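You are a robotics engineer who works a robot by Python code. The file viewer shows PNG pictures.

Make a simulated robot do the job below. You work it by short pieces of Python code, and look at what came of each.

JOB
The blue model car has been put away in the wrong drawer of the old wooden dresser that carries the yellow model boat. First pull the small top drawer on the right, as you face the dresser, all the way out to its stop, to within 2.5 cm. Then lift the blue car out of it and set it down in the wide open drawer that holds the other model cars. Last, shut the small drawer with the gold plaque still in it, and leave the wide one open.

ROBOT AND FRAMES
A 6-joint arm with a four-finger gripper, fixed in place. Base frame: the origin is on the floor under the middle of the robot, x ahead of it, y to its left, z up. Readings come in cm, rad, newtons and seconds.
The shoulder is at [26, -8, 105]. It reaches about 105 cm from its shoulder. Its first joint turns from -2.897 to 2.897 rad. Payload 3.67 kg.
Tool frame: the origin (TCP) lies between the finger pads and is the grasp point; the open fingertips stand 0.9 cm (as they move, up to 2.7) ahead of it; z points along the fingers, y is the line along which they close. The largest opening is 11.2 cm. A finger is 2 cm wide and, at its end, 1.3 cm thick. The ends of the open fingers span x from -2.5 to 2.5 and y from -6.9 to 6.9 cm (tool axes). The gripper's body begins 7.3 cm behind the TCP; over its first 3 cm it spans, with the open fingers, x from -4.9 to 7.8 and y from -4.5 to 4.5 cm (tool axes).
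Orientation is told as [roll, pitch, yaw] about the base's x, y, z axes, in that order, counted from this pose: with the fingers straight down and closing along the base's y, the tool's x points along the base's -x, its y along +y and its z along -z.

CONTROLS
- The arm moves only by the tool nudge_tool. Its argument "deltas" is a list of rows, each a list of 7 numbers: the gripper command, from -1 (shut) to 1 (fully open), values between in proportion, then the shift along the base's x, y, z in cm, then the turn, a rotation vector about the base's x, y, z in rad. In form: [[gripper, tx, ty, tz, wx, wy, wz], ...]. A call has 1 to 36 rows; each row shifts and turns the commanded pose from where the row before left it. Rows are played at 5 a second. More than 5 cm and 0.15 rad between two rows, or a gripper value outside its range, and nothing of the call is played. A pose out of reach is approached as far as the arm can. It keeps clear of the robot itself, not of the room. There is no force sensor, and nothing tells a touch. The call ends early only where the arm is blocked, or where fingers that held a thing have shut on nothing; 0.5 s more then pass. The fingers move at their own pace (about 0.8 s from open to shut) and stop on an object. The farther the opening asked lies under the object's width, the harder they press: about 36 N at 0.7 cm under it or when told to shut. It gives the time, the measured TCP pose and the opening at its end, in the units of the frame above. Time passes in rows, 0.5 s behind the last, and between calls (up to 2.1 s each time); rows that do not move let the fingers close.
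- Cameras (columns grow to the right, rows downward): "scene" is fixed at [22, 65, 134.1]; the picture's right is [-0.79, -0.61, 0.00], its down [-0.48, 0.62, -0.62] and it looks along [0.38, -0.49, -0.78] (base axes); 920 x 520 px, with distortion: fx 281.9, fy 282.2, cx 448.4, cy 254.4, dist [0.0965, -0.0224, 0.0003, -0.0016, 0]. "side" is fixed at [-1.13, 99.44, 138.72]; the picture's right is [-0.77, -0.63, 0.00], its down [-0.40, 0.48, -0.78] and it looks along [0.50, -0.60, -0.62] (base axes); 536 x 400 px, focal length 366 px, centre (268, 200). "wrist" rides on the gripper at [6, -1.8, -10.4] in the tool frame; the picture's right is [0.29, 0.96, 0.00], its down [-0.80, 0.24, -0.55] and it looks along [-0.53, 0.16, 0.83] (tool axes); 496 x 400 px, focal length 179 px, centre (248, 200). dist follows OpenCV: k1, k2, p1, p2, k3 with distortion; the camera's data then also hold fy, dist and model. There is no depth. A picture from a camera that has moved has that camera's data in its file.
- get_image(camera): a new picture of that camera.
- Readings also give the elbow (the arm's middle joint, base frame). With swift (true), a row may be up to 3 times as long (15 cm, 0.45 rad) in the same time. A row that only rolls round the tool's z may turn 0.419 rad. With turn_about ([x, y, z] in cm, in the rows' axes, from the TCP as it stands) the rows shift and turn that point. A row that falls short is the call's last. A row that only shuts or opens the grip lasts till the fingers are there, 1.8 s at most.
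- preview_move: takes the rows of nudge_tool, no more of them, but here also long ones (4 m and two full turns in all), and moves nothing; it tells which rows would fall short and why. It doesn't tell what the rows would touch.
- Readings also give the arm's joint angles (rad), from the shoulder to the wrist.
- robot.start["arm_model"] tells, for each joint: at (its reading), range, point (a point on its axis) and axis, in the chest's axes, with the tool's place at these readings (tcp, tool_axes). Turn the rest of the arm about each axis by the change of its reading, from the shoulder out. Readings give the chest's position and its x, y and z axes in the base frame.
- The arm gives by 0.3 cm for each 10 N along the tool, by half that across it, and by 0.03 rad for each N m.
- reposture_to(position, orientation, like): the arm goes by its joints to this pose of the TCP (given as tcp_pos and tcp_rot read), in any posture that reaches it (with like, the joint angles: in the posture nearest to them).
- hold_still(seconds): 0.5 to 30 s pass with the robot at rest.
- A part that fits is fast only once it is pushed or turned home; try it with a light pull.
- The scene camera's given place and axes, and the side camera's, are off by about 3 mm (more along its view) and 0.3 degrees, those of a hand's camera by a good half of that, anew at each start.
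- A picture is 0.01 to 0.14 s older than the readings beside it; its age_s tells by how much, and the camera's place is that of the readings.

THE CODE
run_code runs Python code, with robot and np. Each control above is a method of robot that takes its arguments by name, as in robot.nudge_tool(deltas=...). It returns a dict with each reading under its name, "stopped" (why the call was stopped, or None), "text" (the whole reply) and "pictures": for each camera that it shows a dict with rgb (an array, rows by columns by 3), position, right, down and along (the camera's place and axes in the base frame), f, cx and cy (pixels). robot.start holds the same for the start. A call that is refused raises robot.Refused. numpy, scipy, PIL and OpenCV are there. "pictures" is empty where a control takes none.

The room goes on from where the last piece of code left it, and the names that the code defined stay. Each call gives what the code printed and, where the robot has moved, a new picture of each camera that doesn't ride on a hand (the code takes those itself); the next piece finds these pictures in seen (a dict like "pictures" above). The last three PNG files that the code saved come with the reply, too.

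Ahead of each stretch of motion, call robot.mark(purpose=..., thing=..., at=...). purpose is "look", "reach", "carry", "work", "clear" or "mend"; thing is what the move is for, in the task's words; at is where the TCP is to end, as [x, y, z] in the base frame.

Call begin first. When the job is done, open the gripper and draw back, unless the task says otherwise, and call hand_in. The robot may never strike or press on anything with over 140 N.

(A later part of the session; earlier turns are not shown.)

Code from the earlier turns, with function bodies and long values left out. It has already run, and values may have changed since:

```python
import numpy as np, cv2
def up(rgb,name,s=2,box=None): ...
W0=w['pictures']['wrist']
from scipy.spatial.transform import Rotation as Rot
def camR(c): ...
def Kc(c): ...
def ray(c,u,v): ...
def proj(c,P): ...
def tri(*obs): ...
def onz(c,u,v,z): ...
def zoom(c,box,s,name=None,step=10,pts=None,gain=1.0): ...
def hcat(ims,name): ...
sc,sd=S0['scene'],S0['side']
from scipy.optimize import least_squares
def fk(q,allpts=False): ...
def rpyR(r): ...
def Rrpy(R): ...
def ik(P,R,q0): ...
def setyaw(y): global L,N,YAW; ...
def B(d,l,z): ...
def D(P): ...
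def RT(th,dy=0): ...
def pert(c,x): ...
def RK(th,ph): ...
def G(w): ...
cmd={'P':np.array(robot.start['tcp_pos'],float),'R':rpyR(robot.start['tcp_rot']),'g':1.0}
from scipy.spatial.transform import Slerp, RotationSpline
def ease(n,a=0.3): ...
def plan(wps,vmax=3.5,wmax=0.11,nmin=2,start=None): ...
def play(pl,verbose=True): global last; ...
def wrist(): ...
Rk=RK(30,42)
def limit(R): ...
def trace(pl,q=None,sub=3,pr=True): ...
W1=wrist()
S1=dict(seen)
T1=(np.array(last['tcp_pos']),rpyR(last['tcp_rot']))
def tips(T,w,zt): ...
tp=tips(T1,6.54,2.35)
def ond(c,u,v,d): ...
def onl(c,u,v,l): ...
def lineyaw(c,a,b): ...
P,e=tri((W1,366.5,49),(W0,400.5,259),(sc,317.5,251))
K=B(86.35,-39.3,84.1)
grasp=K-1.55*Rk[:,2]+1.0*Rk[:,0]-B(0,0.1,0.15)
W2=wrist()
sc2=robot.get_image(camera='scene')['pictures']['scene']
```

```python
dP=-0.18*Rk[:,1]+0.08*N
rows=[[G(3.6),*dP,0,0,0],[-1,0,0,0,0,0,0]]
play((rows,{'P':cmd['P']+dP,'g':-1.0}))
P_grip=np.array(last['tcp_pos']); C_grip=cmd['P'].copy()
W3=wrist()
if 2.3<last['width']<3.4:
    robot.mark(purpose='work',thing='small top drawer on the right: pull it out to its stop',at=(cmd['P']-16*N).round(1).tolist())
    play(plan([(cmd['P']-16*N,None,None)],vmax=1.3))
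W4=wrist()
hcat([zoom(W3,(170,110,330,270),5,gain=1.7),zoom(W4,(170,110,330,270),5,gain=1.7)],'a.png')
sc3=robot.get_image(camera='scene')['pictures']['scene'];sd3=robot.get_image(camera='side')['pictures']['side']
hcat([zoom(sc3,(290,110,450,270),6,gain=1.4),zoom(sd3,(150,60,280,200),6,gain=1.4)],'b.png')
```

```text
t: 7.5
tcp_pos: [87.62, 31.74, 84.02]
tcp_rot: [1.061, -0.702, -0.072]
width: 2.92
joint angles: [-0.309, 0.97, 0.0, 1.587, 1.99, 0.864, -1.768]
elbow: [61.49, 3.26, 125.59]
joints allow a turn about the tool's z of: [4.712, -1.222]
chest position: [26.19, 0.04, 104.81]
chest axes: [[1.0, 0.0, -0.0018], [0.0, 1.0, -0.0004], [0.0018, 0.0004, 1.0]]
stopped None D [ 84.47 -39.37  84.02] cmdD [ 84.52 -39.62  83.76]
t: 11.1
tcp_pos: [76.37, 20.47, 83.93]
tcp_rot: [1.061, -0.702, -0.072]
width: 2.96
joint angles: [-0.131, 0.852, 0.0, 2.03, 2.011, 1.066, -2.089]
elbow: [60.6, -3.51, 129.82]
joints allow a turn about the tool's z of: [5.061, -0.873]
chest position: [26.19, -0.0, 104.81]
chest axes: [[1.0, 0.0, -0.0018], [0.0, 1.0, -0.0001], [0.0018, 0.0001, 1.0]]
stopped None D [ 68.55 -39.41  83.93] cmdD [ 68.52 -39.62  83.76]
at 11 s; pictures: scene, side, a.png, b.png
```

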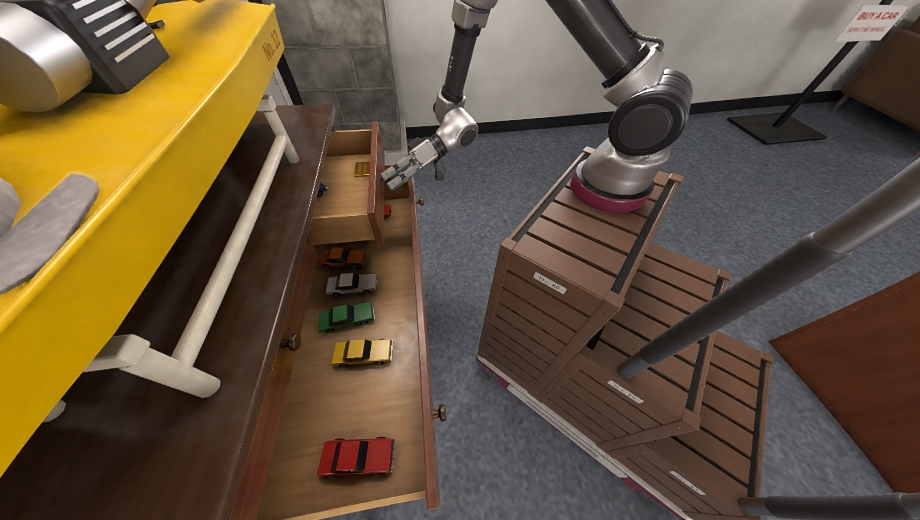

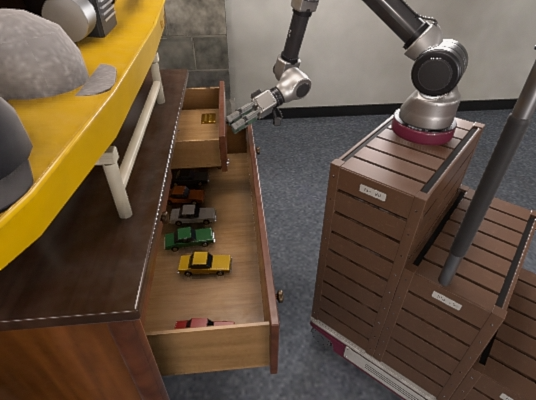

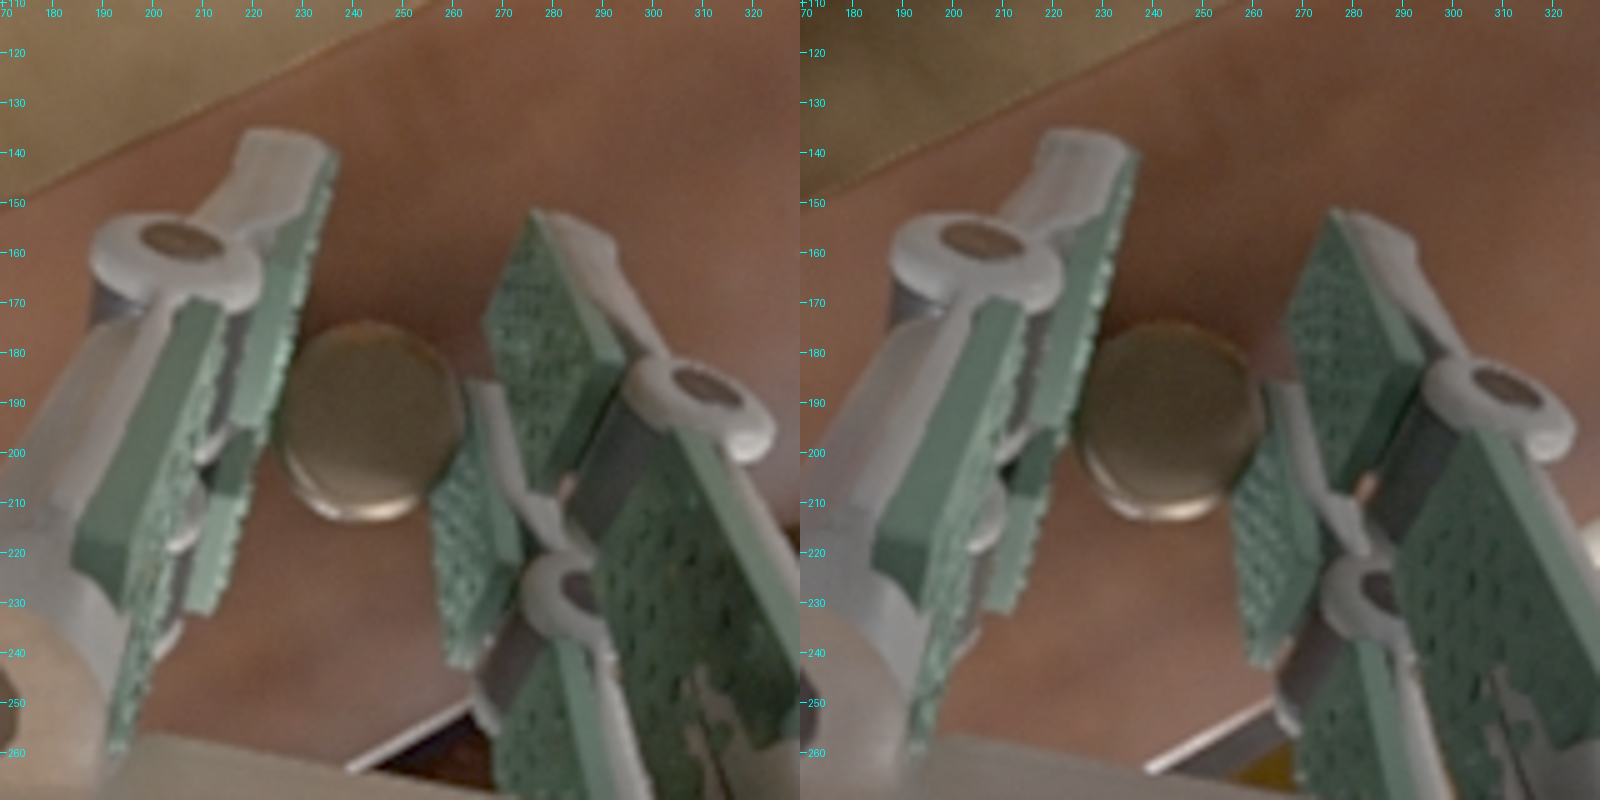

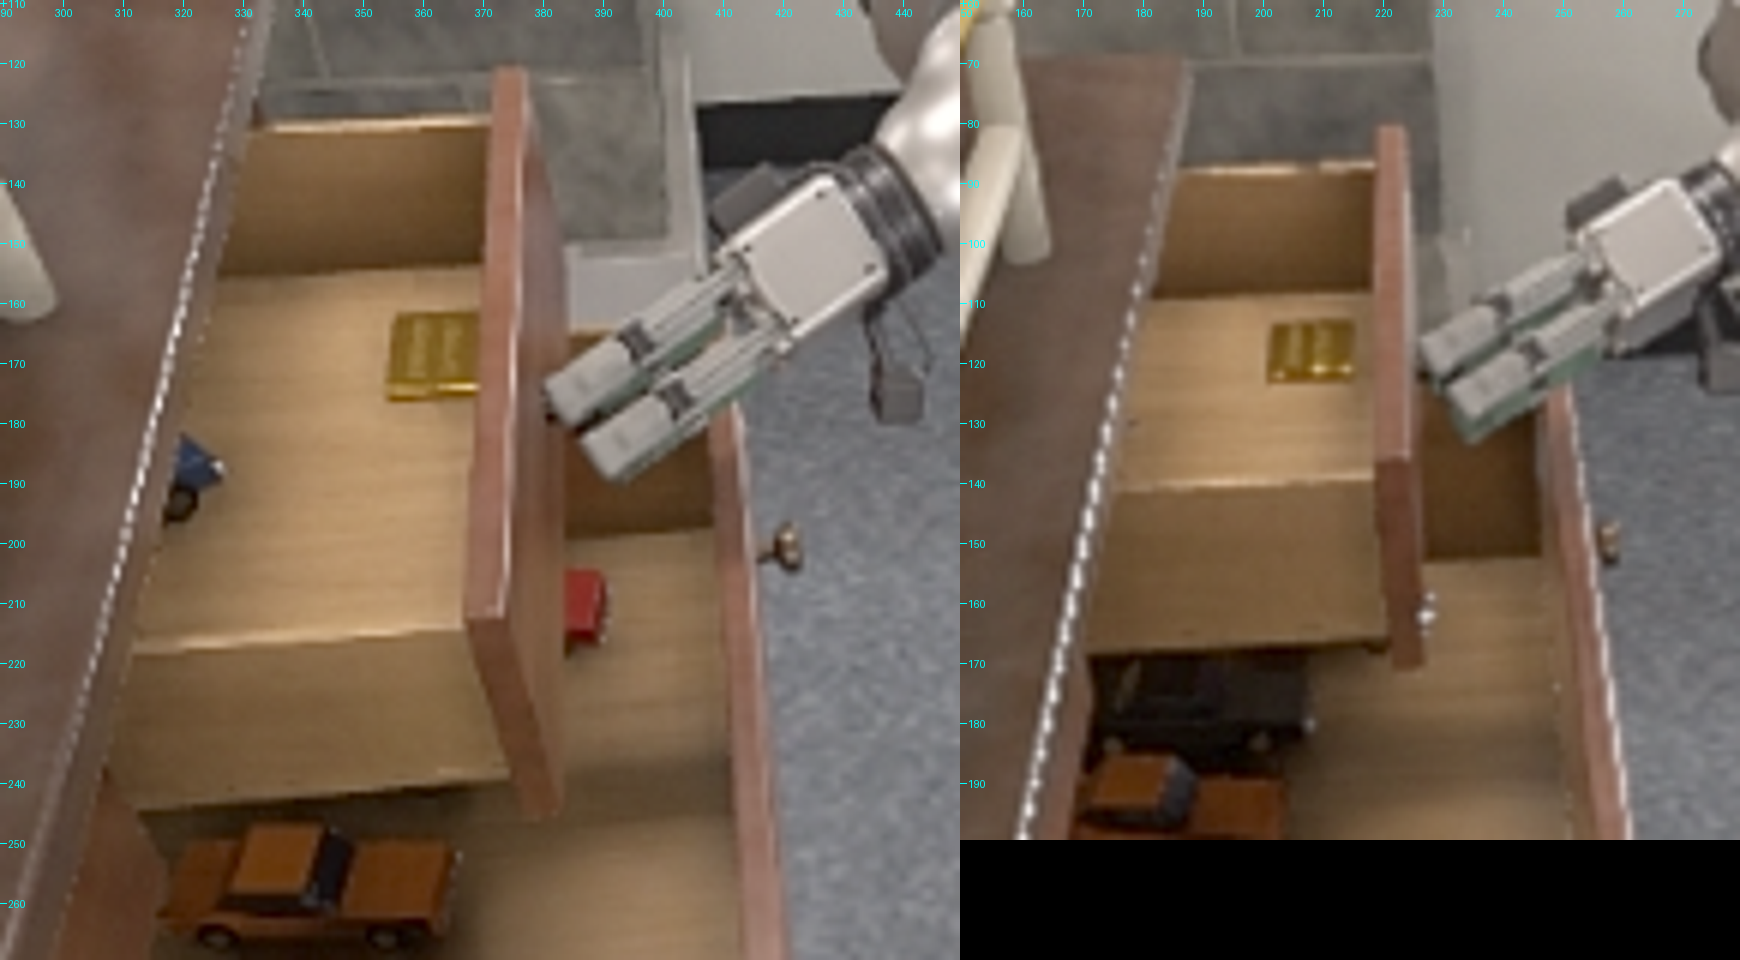

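```python
robot.mark(purpose='work',thing='small top drawer on the right: pull it out to its stop',at=(cmd['P']-10*N).round(1).tolist())
play(plan([(cmd['P']-10*N,None,None)],vmax=1.2))
print('out',(P_grip-np.array(last['tcp_pos']))@N,'lag',(np.array(last['tcp_pos'])-cmd['P'])@N)
W5=wrist()
hcat([zoom(W3,(170,110,330,270),5,gain=1.7),zoom(W5,(170,110,330,270),5,gain=1.7)],'a.png')
def fixed(): return robot.get_image(camera='scene')['pictures']['scene'],robot.get_image(camera='side')['pictures']['side']
sc4,sd4=fixed()
hcat([zoom(sc4,(290,110,450,270),6,gain=1.4),zoom(sd4,(150,60,280,200),6,gain=1.4)],'b.png')
```

```text
t: 13.7
tcp_pos: [69.27, 13.26, 83.89]
tcp_rot: [1.062, -0.7, -0.069]
width: 2.96
joint angles: [0.031, 0.831, 0.0, 2.241, 1.929, 1.164, -2.269]
elbow: [59.75, -8.97, 130.43]
joints allow a turn about the tool's z of: [5.236, -0.698]
chest position: [26.18, -0.0, 104.81]
chest axes: [[1.0, 0.0001, -0.0017], [-0.0001, 1.0, 0.0001], [0.0017, -0.0001, 1.0]]
stopped None D [ 58.43 -39.5   83.89] cmdD [ 58.52 -39.62  83.76]
out 26.042542648387133 lag -0.09225575902500899
at 14 s; pictures: scene, side, a.png, b.png
```

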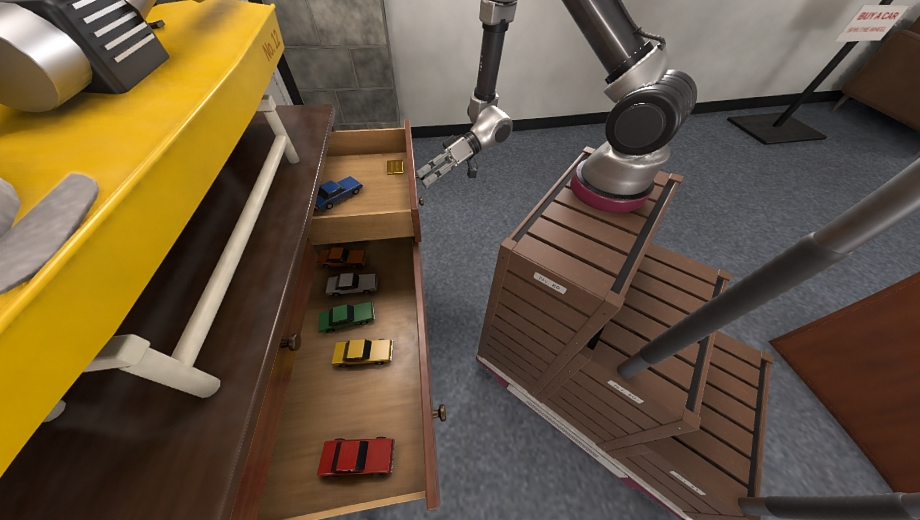

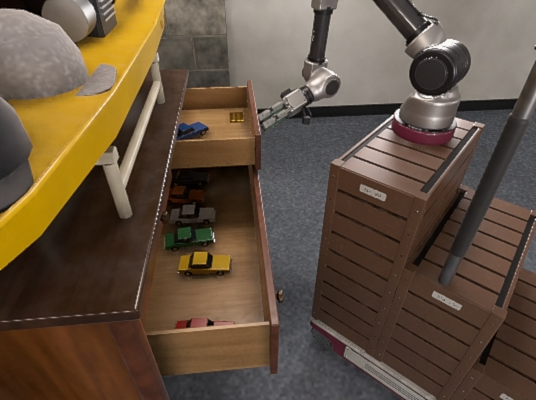

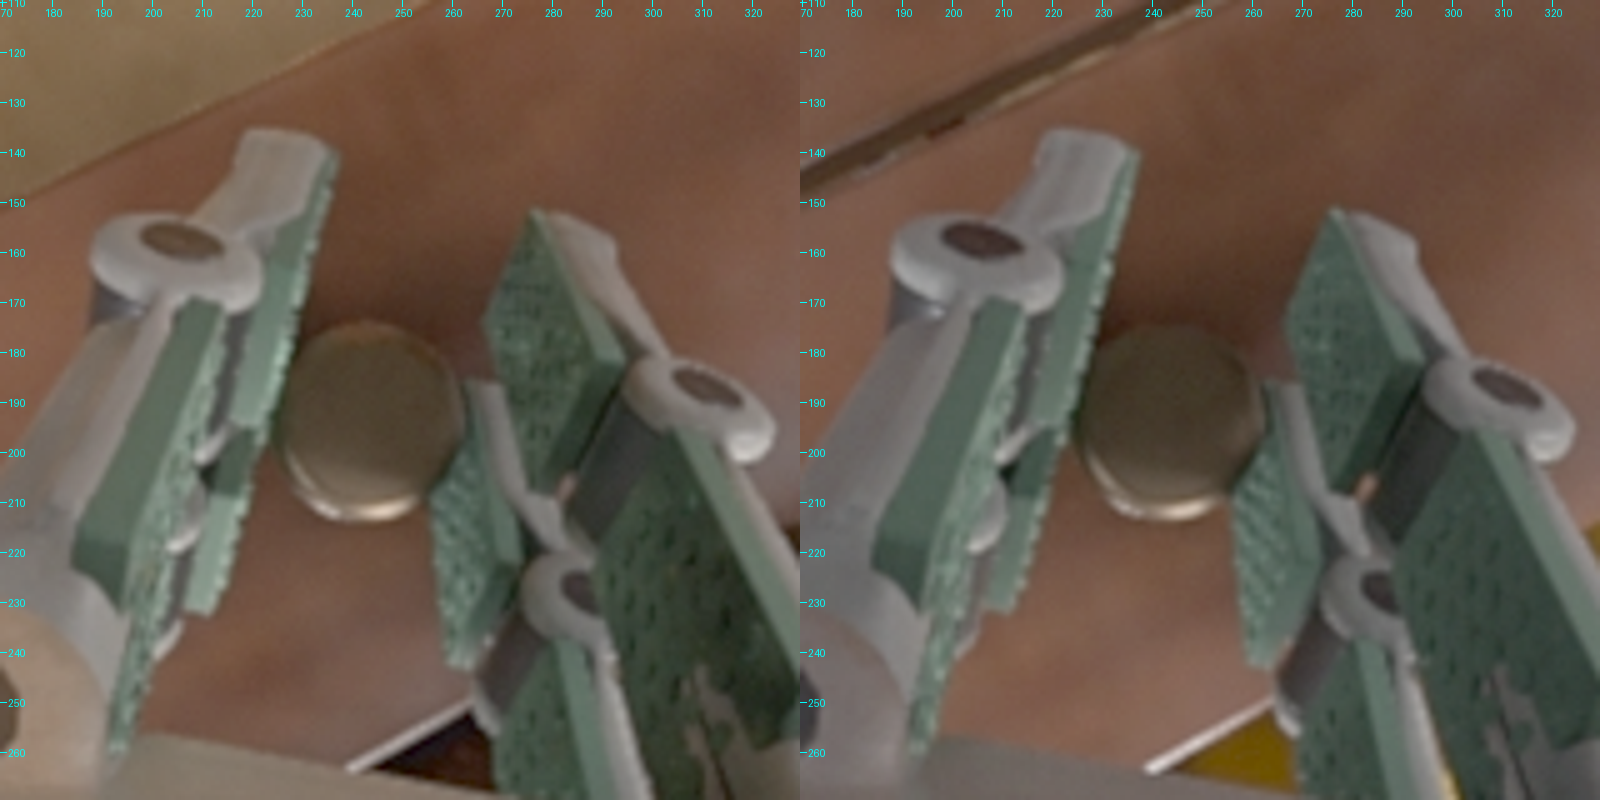

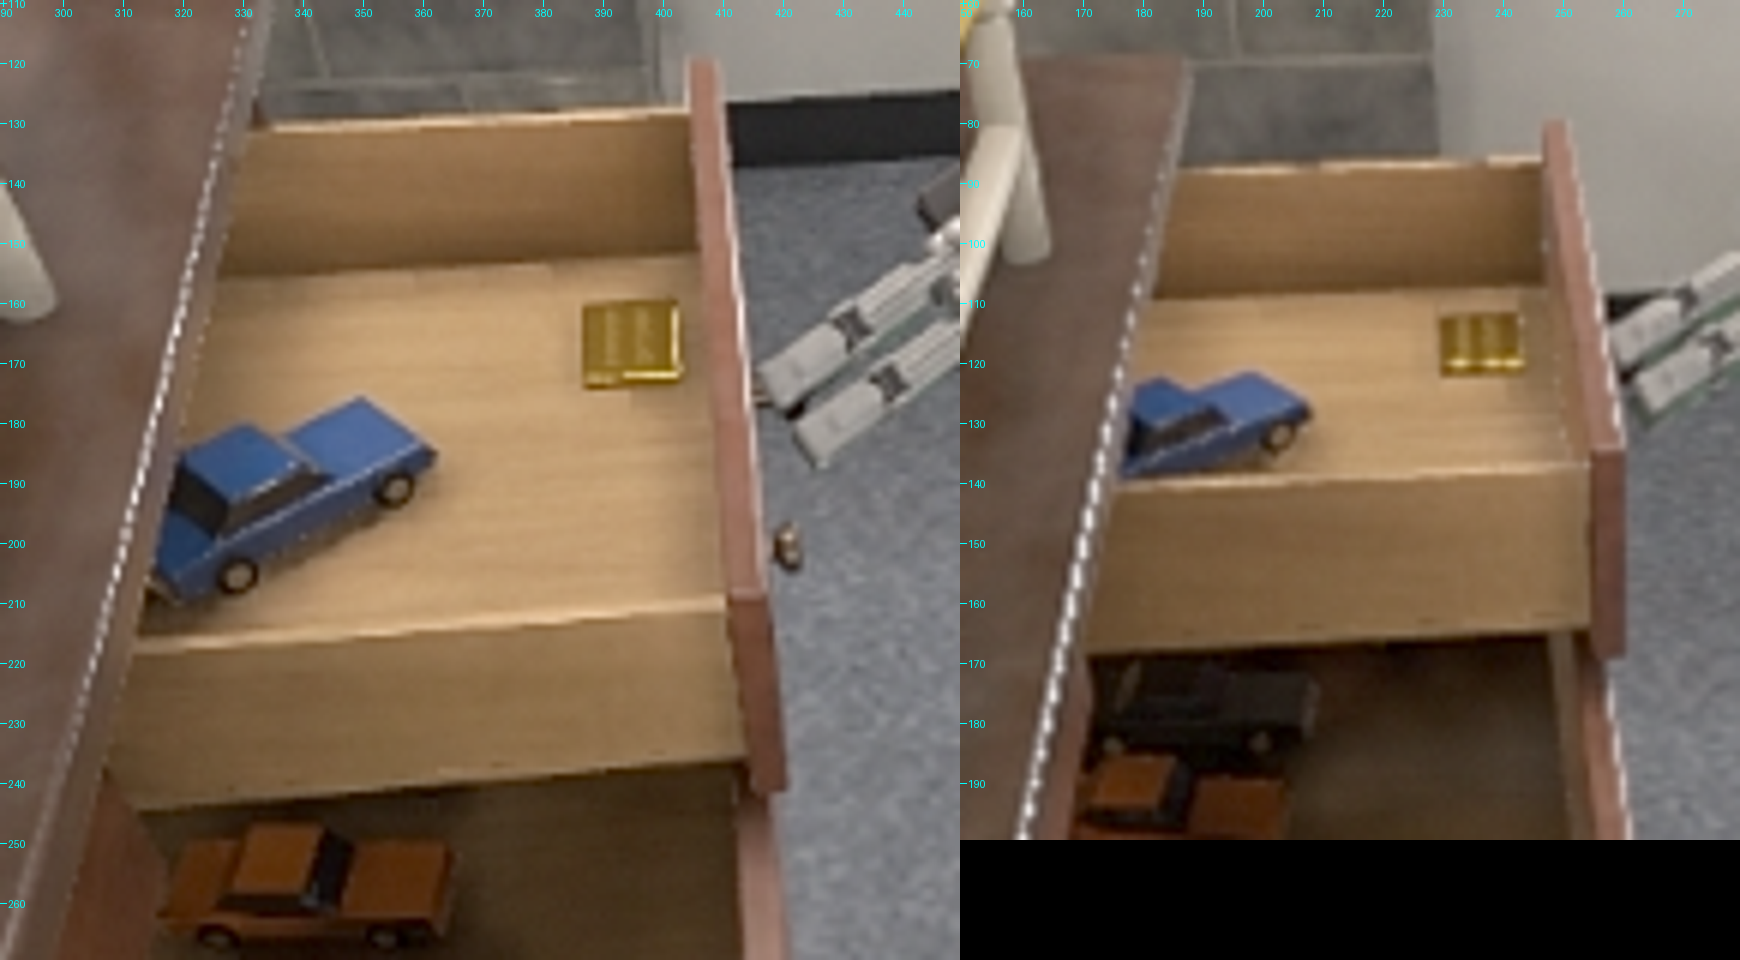

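```python
def gray(c): return np.asarray(c['rgb']).astype(np.float32)
tmpl=gray(sc4)[172:206,330:366]
def carshift(c):
    r=cv2.matchTemplate(gray(c)[160:215,320:410],tmpl,cv2.TM_CCOEFF_NORMED)
    j,i=np.unravel_index(r.argmax(),r.shape)
    a,b,cc=r[j,i-1:i+2];du=i+.5*(a-cc)/(a-2*b+cc)-10
    a,b,cc=r[j-1:j+2,i];dv=j+.5*(a-cc)/(a-2*b+cc)-12
    return (onz(c,350,186,82)-onz(c,350+du,186+dv,82))@N
robot.mark(purpose='work',thing='small top drawer on the right: pull it out to its stop',at=(cmd['P']-5*N).round(1).tolist())
prev=0
for k in range(6):
    st=1.5
    rows=[[-1,*(-st*f*N),0,0,0] for f in (.35,.4,.25)]
    play((rows,{'P':cmd['P']-st*N}),verbose=False)
    lag=(np.array(last['tcp_pos'])-cmd['P'])@N
    s=carshift(robot.get_image(camera='scene')['pictures']['scene'])
    print(k,last['t'],'out',round((P_grip-np.array(last['tcp_pos']))@N,2),'lag',round(lag,2),'seen',round(26+s,2),last['width'],last['stopped'],last['tcp_rot'])
    if lag>0.25 or s-prev<st-0.35 or last['stopped'] or last['width']<2.6: break
    prev=s
W6=wrist()
hcat([zoom(W3,(170,110,330,270),5,gain=1.7),zoom(W6,(170,110,330,270),5,gain=1.7)],'a.png')
sc5,sd5=fixed()
hcat([zoom(sc5,(290,110,450,270),6,gain=1.4),zoom(sd5,(150,60,290,200),6,gain=1.4)],'b.png')
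```

```text
0 14.6 out 27.46 lag -0.01 seen 27.45 2.96 None [1.064, -0.7, -0.073]
1 15.4 out 28.89 lag 0.06 seen 28.94 2.96 None [1.064, -0.702, -0.075]
2 16.4 out 29.54 lag 0.91 seen 29.02 2.96 None [1.065, -0.7, -0.081]
at 16 s; pictures: scene, side, a.png, b.png
```

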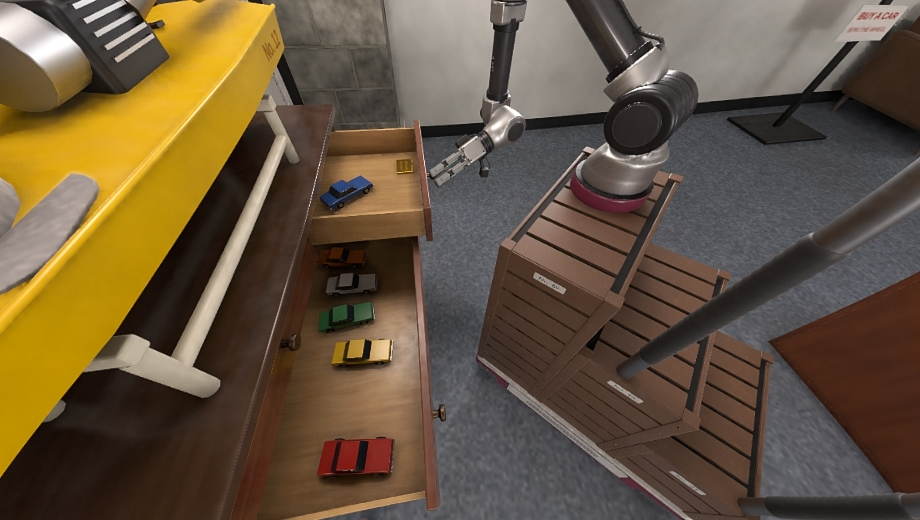

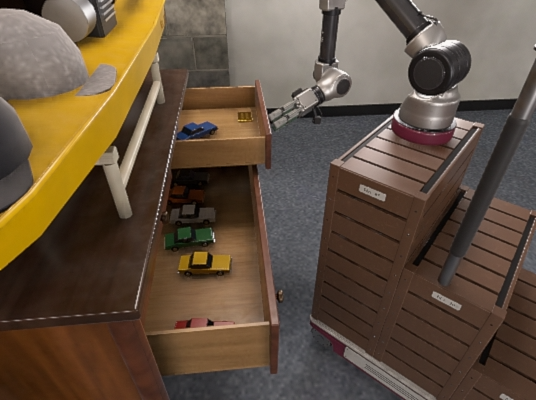

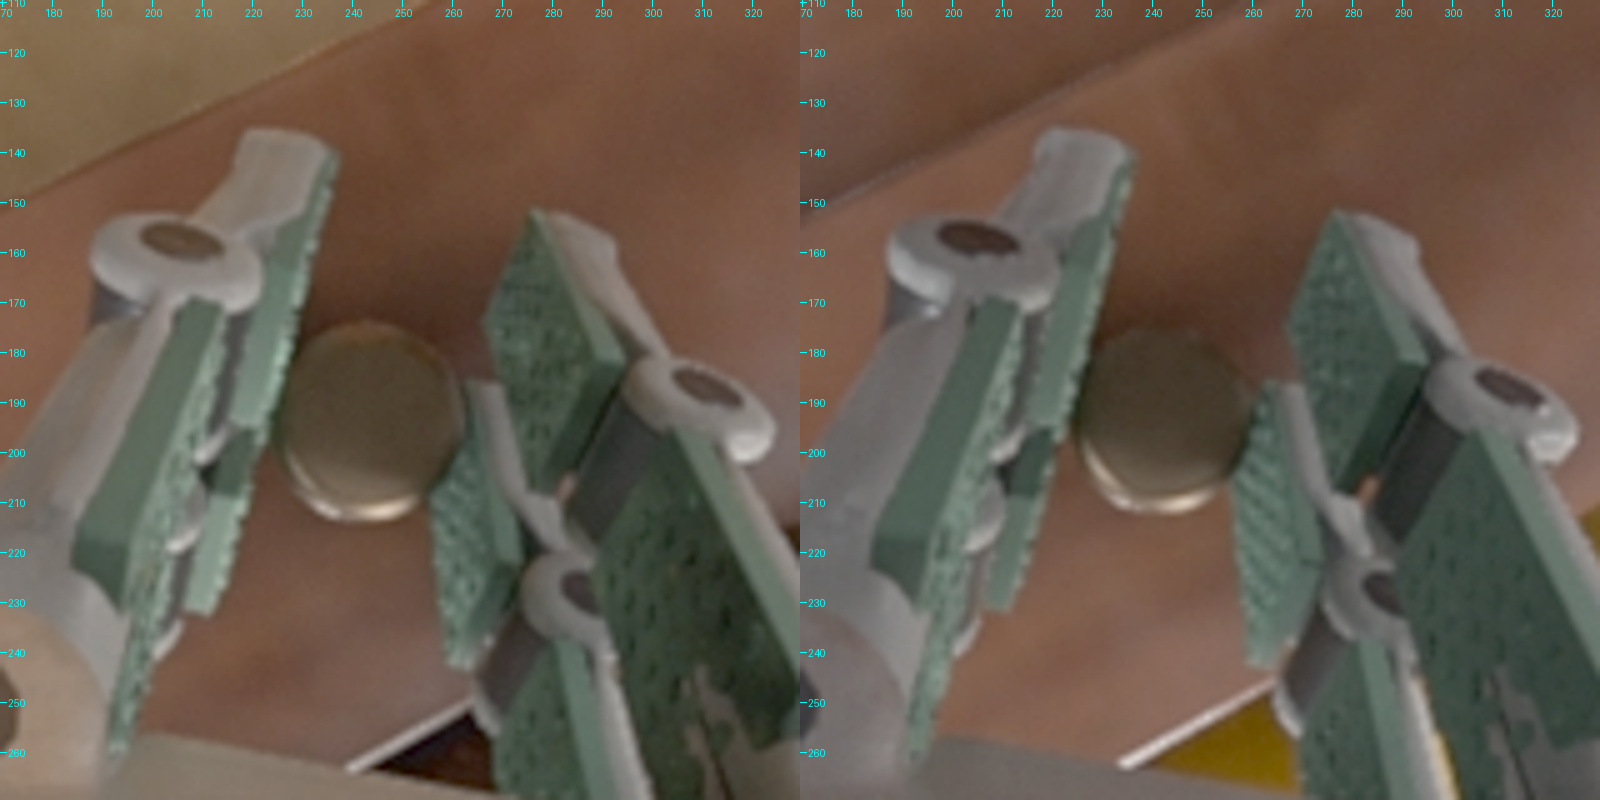

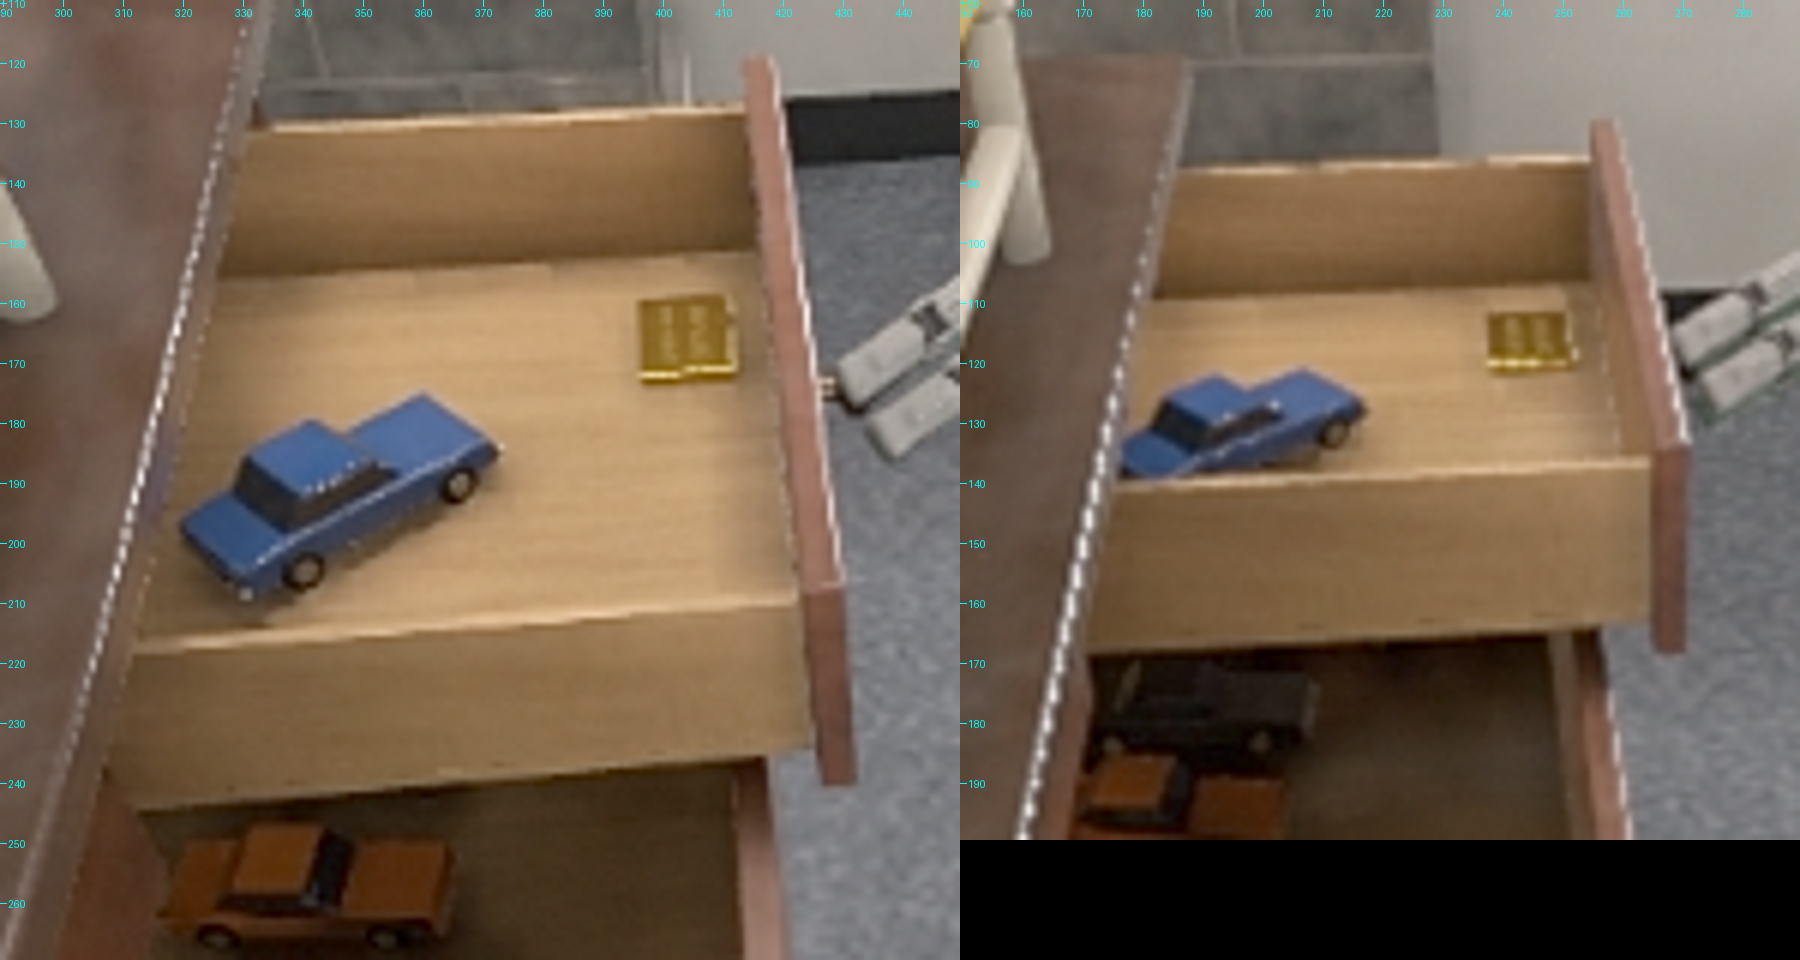

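```python
Kt=K-0.2*Rk[:,1]
def fixcam(c,P,uv):
    def f(x): return np.r_[(proj(pert(c,x),P)-np.array(uv)).ravel()/0.3,x[:3]/0.3,x[3:]/0.005]
    return least_squares(f,np.zeros(6)).x
xs=fixcam(sc,[Kt,tp[3]],[(329.3,180.3),(362.3,178.6)]); xd=fixcam(sd,[Kt,tp[3]],[(182,122.5),(208.6,123.3)])
print(xs,xd)
SC=pert(sc5,xs);SD=pert(sd5,xd)
hcat([zoom(SC,(312,165,382,220),13,gain=1.5,step=5),zoom(SD,(168,108,228,150),13,gain=1.5,step=5)],'a.png')
for n,a,b in (('hood far',(359.8,174.8),(206.7,120.8)),('hood near',(372,183.7),(217.2,126.8)),('roof far front',(341,179.3),(192.5,121.8)),('roof near rear',(339.5,191.5),(191.5,130)),('front wheel',(365.8,190.2),(212,131.5)),('floor corner',(414.5,151.3),(254.5,106.5)),('front top near',(430,207.5),(271,133.7)),('side top',(422,209),(264,136.5))):
    P,e=tri((SC,*a),(SD,*b));print(n,D(P),e)
print('floor',D(ond(SC,414.5,151.3,61.3)),D(onl(SC,414.5,151.3,-57.5)))
```

```text
[ 0.10726507 -0.03478432  0.06295221 -0.00296551 -0.00211594  0.001934  ] [-0.0569013  -0.06601478 -0.08446311 -0.00075276  0.00339232 -0.00173727]
hood far [ 78.74 -43.92  82.21] [0.05, 0.05]
hood near [ 75.16 -39.77  81.9 ] [0.02, 0.02]
roof far front [ 82.94 -39.11  84.44] [0.07, 0.07]
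roof near rear [ 83.04 -34.5   83.91] [0.08, 0.08]
front wheel [ 76.89 -37.58  81.43] [0.05, 0.05]
floor corner [ 61.84 -55.95  81.32] [0.21, 0.21]
front top near [ 59.55 -18.92  89.77] [0.09, 0.09]
side top [ 61.4  -20.31  88.24] [0.11, 0.11]
floor [ 61.3   67.02 156.52] [ 62.04 -57.5   80.48]
at 16 s; pictures: a.png
```

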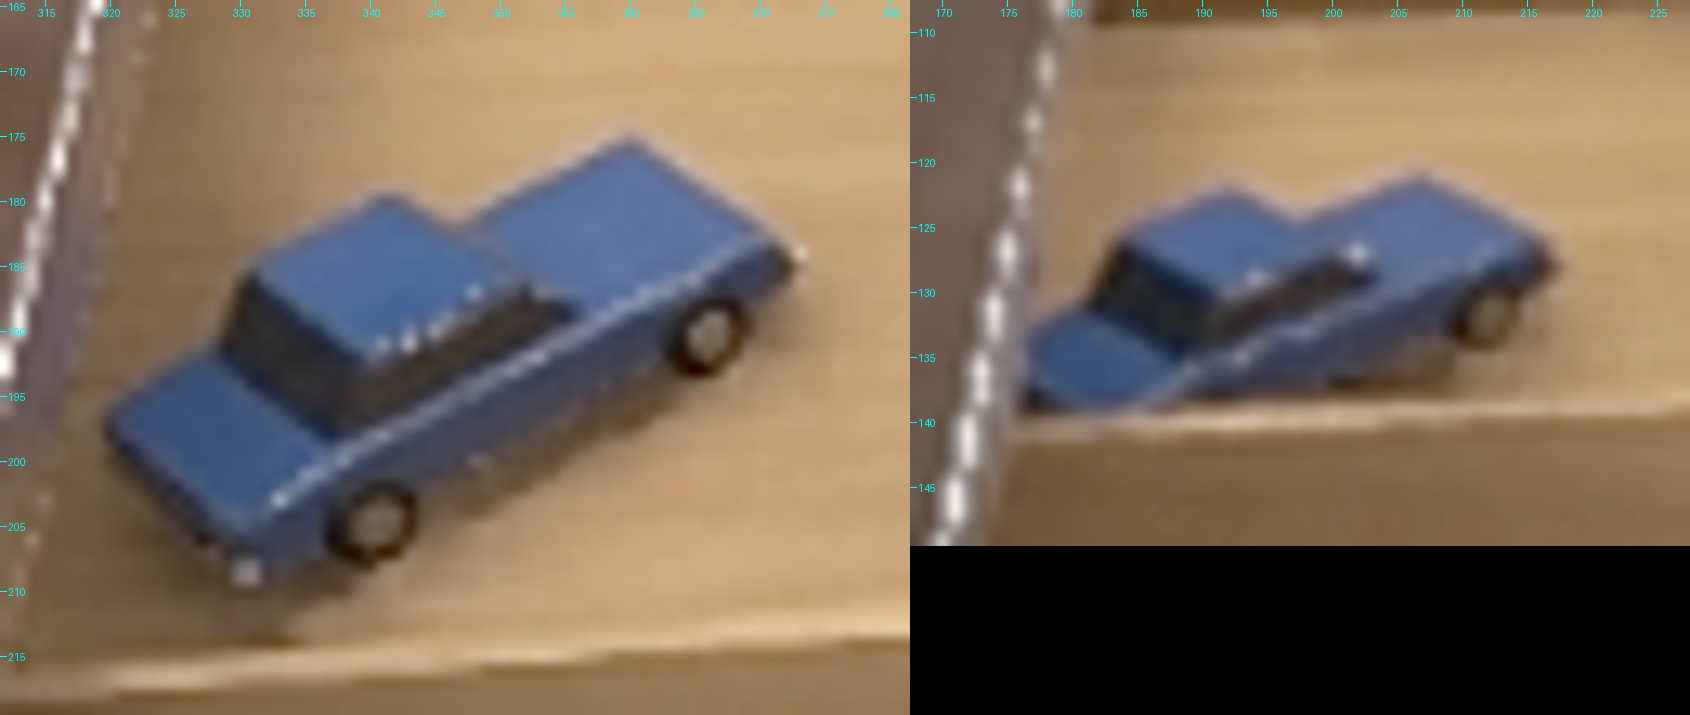

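```python
for z in (82.0,82.6):
    c=[onz(SC,u,v,z) for u,v in((359.8,175),(371,183),(329.7,205),(319.8,196.7))]
    print(z,[D(p) for p in c]); ax=(c[2]+c[3]-c[0]-c[1])/2
    print(' centre',D(np.mean(c,0)),'len',np.linalg.norm(ax),'w',np.linalg.norm(c[0]-c[1]),np.linalg.norm(c[2]-c[3]),'ang',np.degrees(np.arctan2(ax@L,ax@N)))
for z in (83.8,84.3):
    c=[onz(SC,u,v,z) for u,v in((341.5,179.3),(350.7,186),(339.7,192.3),(330.5,185.3))]
    print(z,[D(p) for p in c],D(np.mean(c,0)))
print('wheels',[D(onz(SC,u,v,80.9)) for u,v in((366,190.3),(340.3,204.8))])
print('top edge',[D(onz(SC,u,v,92.5)) for u,v in((316,177),(312,192.5),(271.5,335))],D(ond(W1,419,145,85.1)),D(ond(W1,407,134,85.1)))
# wide drawer
print('yellow',[D(onz(SC,u,v,63.2)) for u,v in((335,342),(391,339),(389,359.5),(331,363.5))])
print('red',[D(onz(SC,u,v,63.2)) for u,v in((324,441),(392,438),(388,471),(317,474))])
print('wide floor corner',[ (D(p),e) for p,e in [tri((W0,275,258),(W1,80,94))]])
print('black rear',D(onz(W1,149,37,62)),D(onz(W1,181,26,62)))
print('far floor',D(onl(SC,408,197,-57.5)),D(onl(SD,246,152,-57.5)))
```

```text
82.0 [array([ 78.84, -44.16,  82.  ]), array([ 75.44, -40.01,  82.  ]), array([ 85.91, -31.62,  82.  ]), array([ 88.93, -35.33,  82.  ])]
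 centre [ 82.28 -37.78  82.  ] len 13.403870725090762 w 5.363245338564685 4.789548829249058 ang 39.94666989525909
82.6 [array([ 78.64, -43.3 ,  82.6 ]), array([ 75.28, -39.2 ,  82.6 ]), array([ 85.63, -30.9 ,  82.6 ]), array([ 88.61, -34.58,  82.6 ])]
 centre [ 82.04 -36.99  82.6 ] len 13.249693821850846 w 5.301555057109806 4.734457443965257 ang 39.94666989525908
83.8 [array([ 83.15, -40.07,  83.8 ]), array([ 80.41, -36.81,  83.8 ]), array([ 83.08, -34.38,  83.8 ]), array([ 85.83, -37.65,  83.8 ])] [ 83.12 -37.23  83.8 ]
84.3 [array([ 82.94, -39.37,  84.3 ]), array([ 80.22, -36.14,  84.3 ]), array([ 82.87, -33.74,  84.3 ]), array([ 85.59, -36.97,  84.3 ])] [ 82.9  -36.56  84.3 ]
wheels [array([ 77.03, -38.25,  80.9 ]), array([ 83.63, -32.71,  80.9 ])]
top edge [array([ 85.24, -29.31,  92.5 ]), array([ 85.26, -23.71,  92.5 ]), array([85.44,  9.43, 92.5 ])] [ 85.1  -19.29  92.47] [ 85.1  -20.35  90.48]
yellow [array([86.48, -1.14, 63.2 ]), array([72.58,  0.05, 63.2 ]), array([73.  ,  5.13, 63.2 ]), array([86.67,  4.09, 63.2 ])]
red [array([85.68, 19.44, 63.2 ]), array([72.04, 20.97, 63.2 ]), array([72.71, 26.05, 63.2 ]), array([86.07, 24.5 , 63.2 ])]
wide floor corner [(array([100.41, -57.41,  61.13]), [0.25, 0.25])]
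black rear [ 94.79 -42.69  62.  ] [ 95.15 -37.72  62.  ]
far floor [ 66.44 -57.5   61.43] [ 65.41 -57.5   61.01]
at 16 s; pictures: none, as the robot has not moved
```

```python
CAR=B(82.2,-37.55,80.0); ang=40; beta=27
def carpose(C,ang,beta=27,s=-1.55,h=3.85):
    a=np.cos(np.radians(ang))*N+np.sin(np.radians(ang))*L
    return C+s*a+np.array([0,0,h]),RT(90-beta,ang)
Pg,Rg=carpose(CAR,ang)
print(D(Pg),[D(Rg[:,i]) for i in range(3)])
Ppre=B(74.5,-41.5,94.5)
def mix(Ra,Rb,t): return Slerp([0,1],Rot.from_matrix([Ra,Rb]))(t).as_matrix()
qn=last['joint angles']
st=dict(cmd);st['g']=G(6)
pl=plan([(B(51.5,-40.3,87),mix(Rk,Rg,.05),G(7)),(B(53,-41,94.5),mix(Rk,Rg,.3),G(7.8)),(B(62,-41.5,98),mix(Rk,Rg,.68),None),(Ppre,Rg,None)],start=st,vmax=3.0)
Q=trace(pl,qn)
q=Q[-1]
for P,R in ((Pg,Rg),(B(74,-38,96),Rg),(B(74,-15,96),RT(63,20)),(B(75,12,88),RT(63,0)),(B(82,12.4,75),RT(63,0)),(B(82.4,12.4,65),RT(63,0))):
    q,e=ik(P,R,q);print(D(P),q.round(2),round(e,2),[D(p) for p in fk(q,True)[2][3:]])
```

```text
[ 81.01 -38.55  83.85] [array([-0.68, -0.57, -0.45]), array([-0.64,  0.77,  0.  ]), array([ 0.35,  0.29, -0.89])]
1 [ 53.63 -39.71  84.1 ] [ 0.14  0.83  0.    2.32  1.85  1.19 -2.35] 0.0
2 [ 52.55 -39.94  85.09] [ 0.16  0.79  0.    2.33  1.81  1.17 -2.34] 0.0
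3 [ 51.53 -40.26  86.7 ] [ 0.18  0.73  0.    2.35  1.76  1.15 -2.31] 0.0
4 [ 51.63 -40.53  89.03] [ 0.16  0.63  0.    2.33  1.68  1.09 -2.23] 0.0
5 [ 52.12 -40.77  91.9 ] [ 0.12  0.51  0.    2.3   1.58  1.03 -2.12] 0.0
6 [ 52.83 -40.96  94.18] [ 0.07  0.43  0.    2.26  1.48  0.99 -2.01] 0.0
7 [ 53.87 -41.12  95.44] [ 0.02  0.39  0.    2.21  1.39  0.94 -1.94] 0.0
8 [ 55.62 -41.27  96.51] [-0.05  0.36  0.    2.15  1.29  0.9  -1.86] 0.0
9 [ 57.85 -41.4   97.36] [-0.12  0.35  0.    2.07  1.19  0.87 -1.77] 0.0
10 [ 60.28 -41.48  97.88] [-0.19  0.37  0.    2.    1.08  0.84 -1.69] 0.0
11 [ 62.68 -41.5   97.99] [-0.25  0.39  0.    1.92  0.98  0.82 -1.63] 0.0
12 [ 65.2  -41.5   97.71] [-0.3   0.43  0.    1.85  0.89  0.8  -1.57] 0.0
13 [ 67.89 -41.5   97.08] [-0.35  0.47  0.    1.77  0.79  0.79 -1.52] 0.0
14 [ 70.47 -41.5   96.24] [-0.4   0.53  0.    1.69  0.71  0.78 -1.47] 0.0
15 [ 72.6  -41.5   95.38] [-0.43  0.57  0.    1.63  0.64  0.78 -1.44] 0.0
16 [ 74.01 -41.5   94.74] [-0.45  0.61  0.    1.59  0.6   0.78 -1.42] 0.0
17 [ 74.5 -41.5  94.5] [-0.45  0.62  0.    1.57  0.58  0.78 -1.41] 0.0
[ 81.01 -38.55  83.85] [-0.53  0.87  0.    1.41  0.63  0.68 -1.41] 0.0 [array([ 46.52, -32.81, 129.32]), array([ 57.9 , -35.78, 124.58]), array([ 72.78, -45.44, 104.92]), array([ 75.22, -43.4 ,  98.69])]
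[ 74. -38.  96.] [-0.51  0.56  0.    1.63  0.58  0.76 -1.36] 0.0 [array([ 37.73, -31.  , 138.7 ]), array([ 49.4 , -34.28, 134.98]), array([ 65.77, -44.89, 117.07]), array([ 68.21, -42.85, 110.84])]
[ 74. -15.  96.] [-1.02  0.45  0.    1.9   0.16  0.33 -0.25] 0.0 [array([ 34.25, -18.8 , 141.33]), array([ 45.32, -16.13, 135.76]), array([ 63.9 , -18.66, 117.07]), array([ 66.9 , -17.58, 110.84])]
[75. 12. 88.] [-1.47  0.76  0.    1.7  -0.79  0.42  1.38] 0.0 [array([ 37.63,  -3.57, 132.83]), array([ 45.86,   3.18, 125.95]), array([ 64.26,  12.  , 109.07]), array([ 67.44,  12.  , 102.84])]
[82.  12.4 75. ] [-1.4   1.08  0.    1.44 -0.88  0.35  1.42] 0.0 [array([ 44.76,  -1.13, 121.26]), array([ 53.1 ,   4.82, 113.79]), array([71.26, 12.4 , 96.07]), array([74.44, 12.4 , 89.84])]
[82.4 12.4 65. ] [-1.38  1.27  0.    1.36 -1.16  0.28  1.68] 0.0 [array([ 47.3 ,  -0.68, 113.69]), array([ 55.11,   4.59, 105.2 ]), array([71.66, 12.4 , 86.07]), array([74.84, 12.4 , 79.84])]
at 16 s; pictures: none, as the robot has not moved
```

```python
robot.mark(purpose='clear',thing='knob of the small top drawer on the right',at=cmd['P'].round(1).tolist())
play(([[G(6),0,0,0,0,0,0]],{'g':G(6)}),verbose=False)
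print(D(last['tcp_pos']),D(cmd['P']),last['width'],last['stopped'])
off=np.array(last['tcp_pos'])-cmd['P']
if np.linalg.norm(off)>0.5: cmd['P']=np.array(last['tcp_pos'])-B(0,.12,.13)
robot.mark(purpose='reach',thing='blue model car',at=Pg.round(1).tolist())
pl=plan([(B(51.5,-40.3,87),mix(Rk,Rg,.05),G(7)),(B(53,-41,94.8),mix(Rk,Rg,.3),G(7.8)),(B(62,-41.5,98),mix(Rk,Rg,.68),None),(Ppre,Rg,None)],vmax=3.0)
play(pl)
W7=wrist(); sc6,sd6=fixed(); print('drawer out',26+carshift(sc6))
def carpts(C,ang,h=2.25,ln=13.4,w=5.2):
    a=np.cos(np.radians(ang))*N+np.sin(np.radians(ang))*L;b=np.cross([0,0,1],a)
    return np.array([C+i*a*ln/2+j*b*w/2+[0,0,h] for i in(-1,1) for j in(-1,1)])
zoom(W7,(100,40,400,300),5,'a.png',gain=1.6,pts=carpts(CAR,40))
```

```text
[ 53.93 -39.58  83.89] [ 54.02 -39.62  83.76] 6.0 None
t: 22.2
tcp_pos: [81.87, 23.35, 94.81]
tcp_rot: [0.001, -0.471, 1.479]
width: 7.73
joint angles: [-0.457, 0.606, 0.0, 1.581, 0.585, 0.785, -1.408]
elbow: [50.43, 4.22, 137.73]
joints allow a turn about the tool's z of: [4.363, -1.571]
chest position: [26.16, 0.1, 104.84]
chest axes: [[1.0, 0.0, -0.0017], [0.0, 1.0, -0.0003], [0.0017, 0.0003, 1.0]]
stopped None D [ 74.47 -41.25  94.81] cmdD [ 74.5 -41.5  94.5]
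drawer out 28.826323353716496
at 22 s; pictures: scene, side, a.png
```

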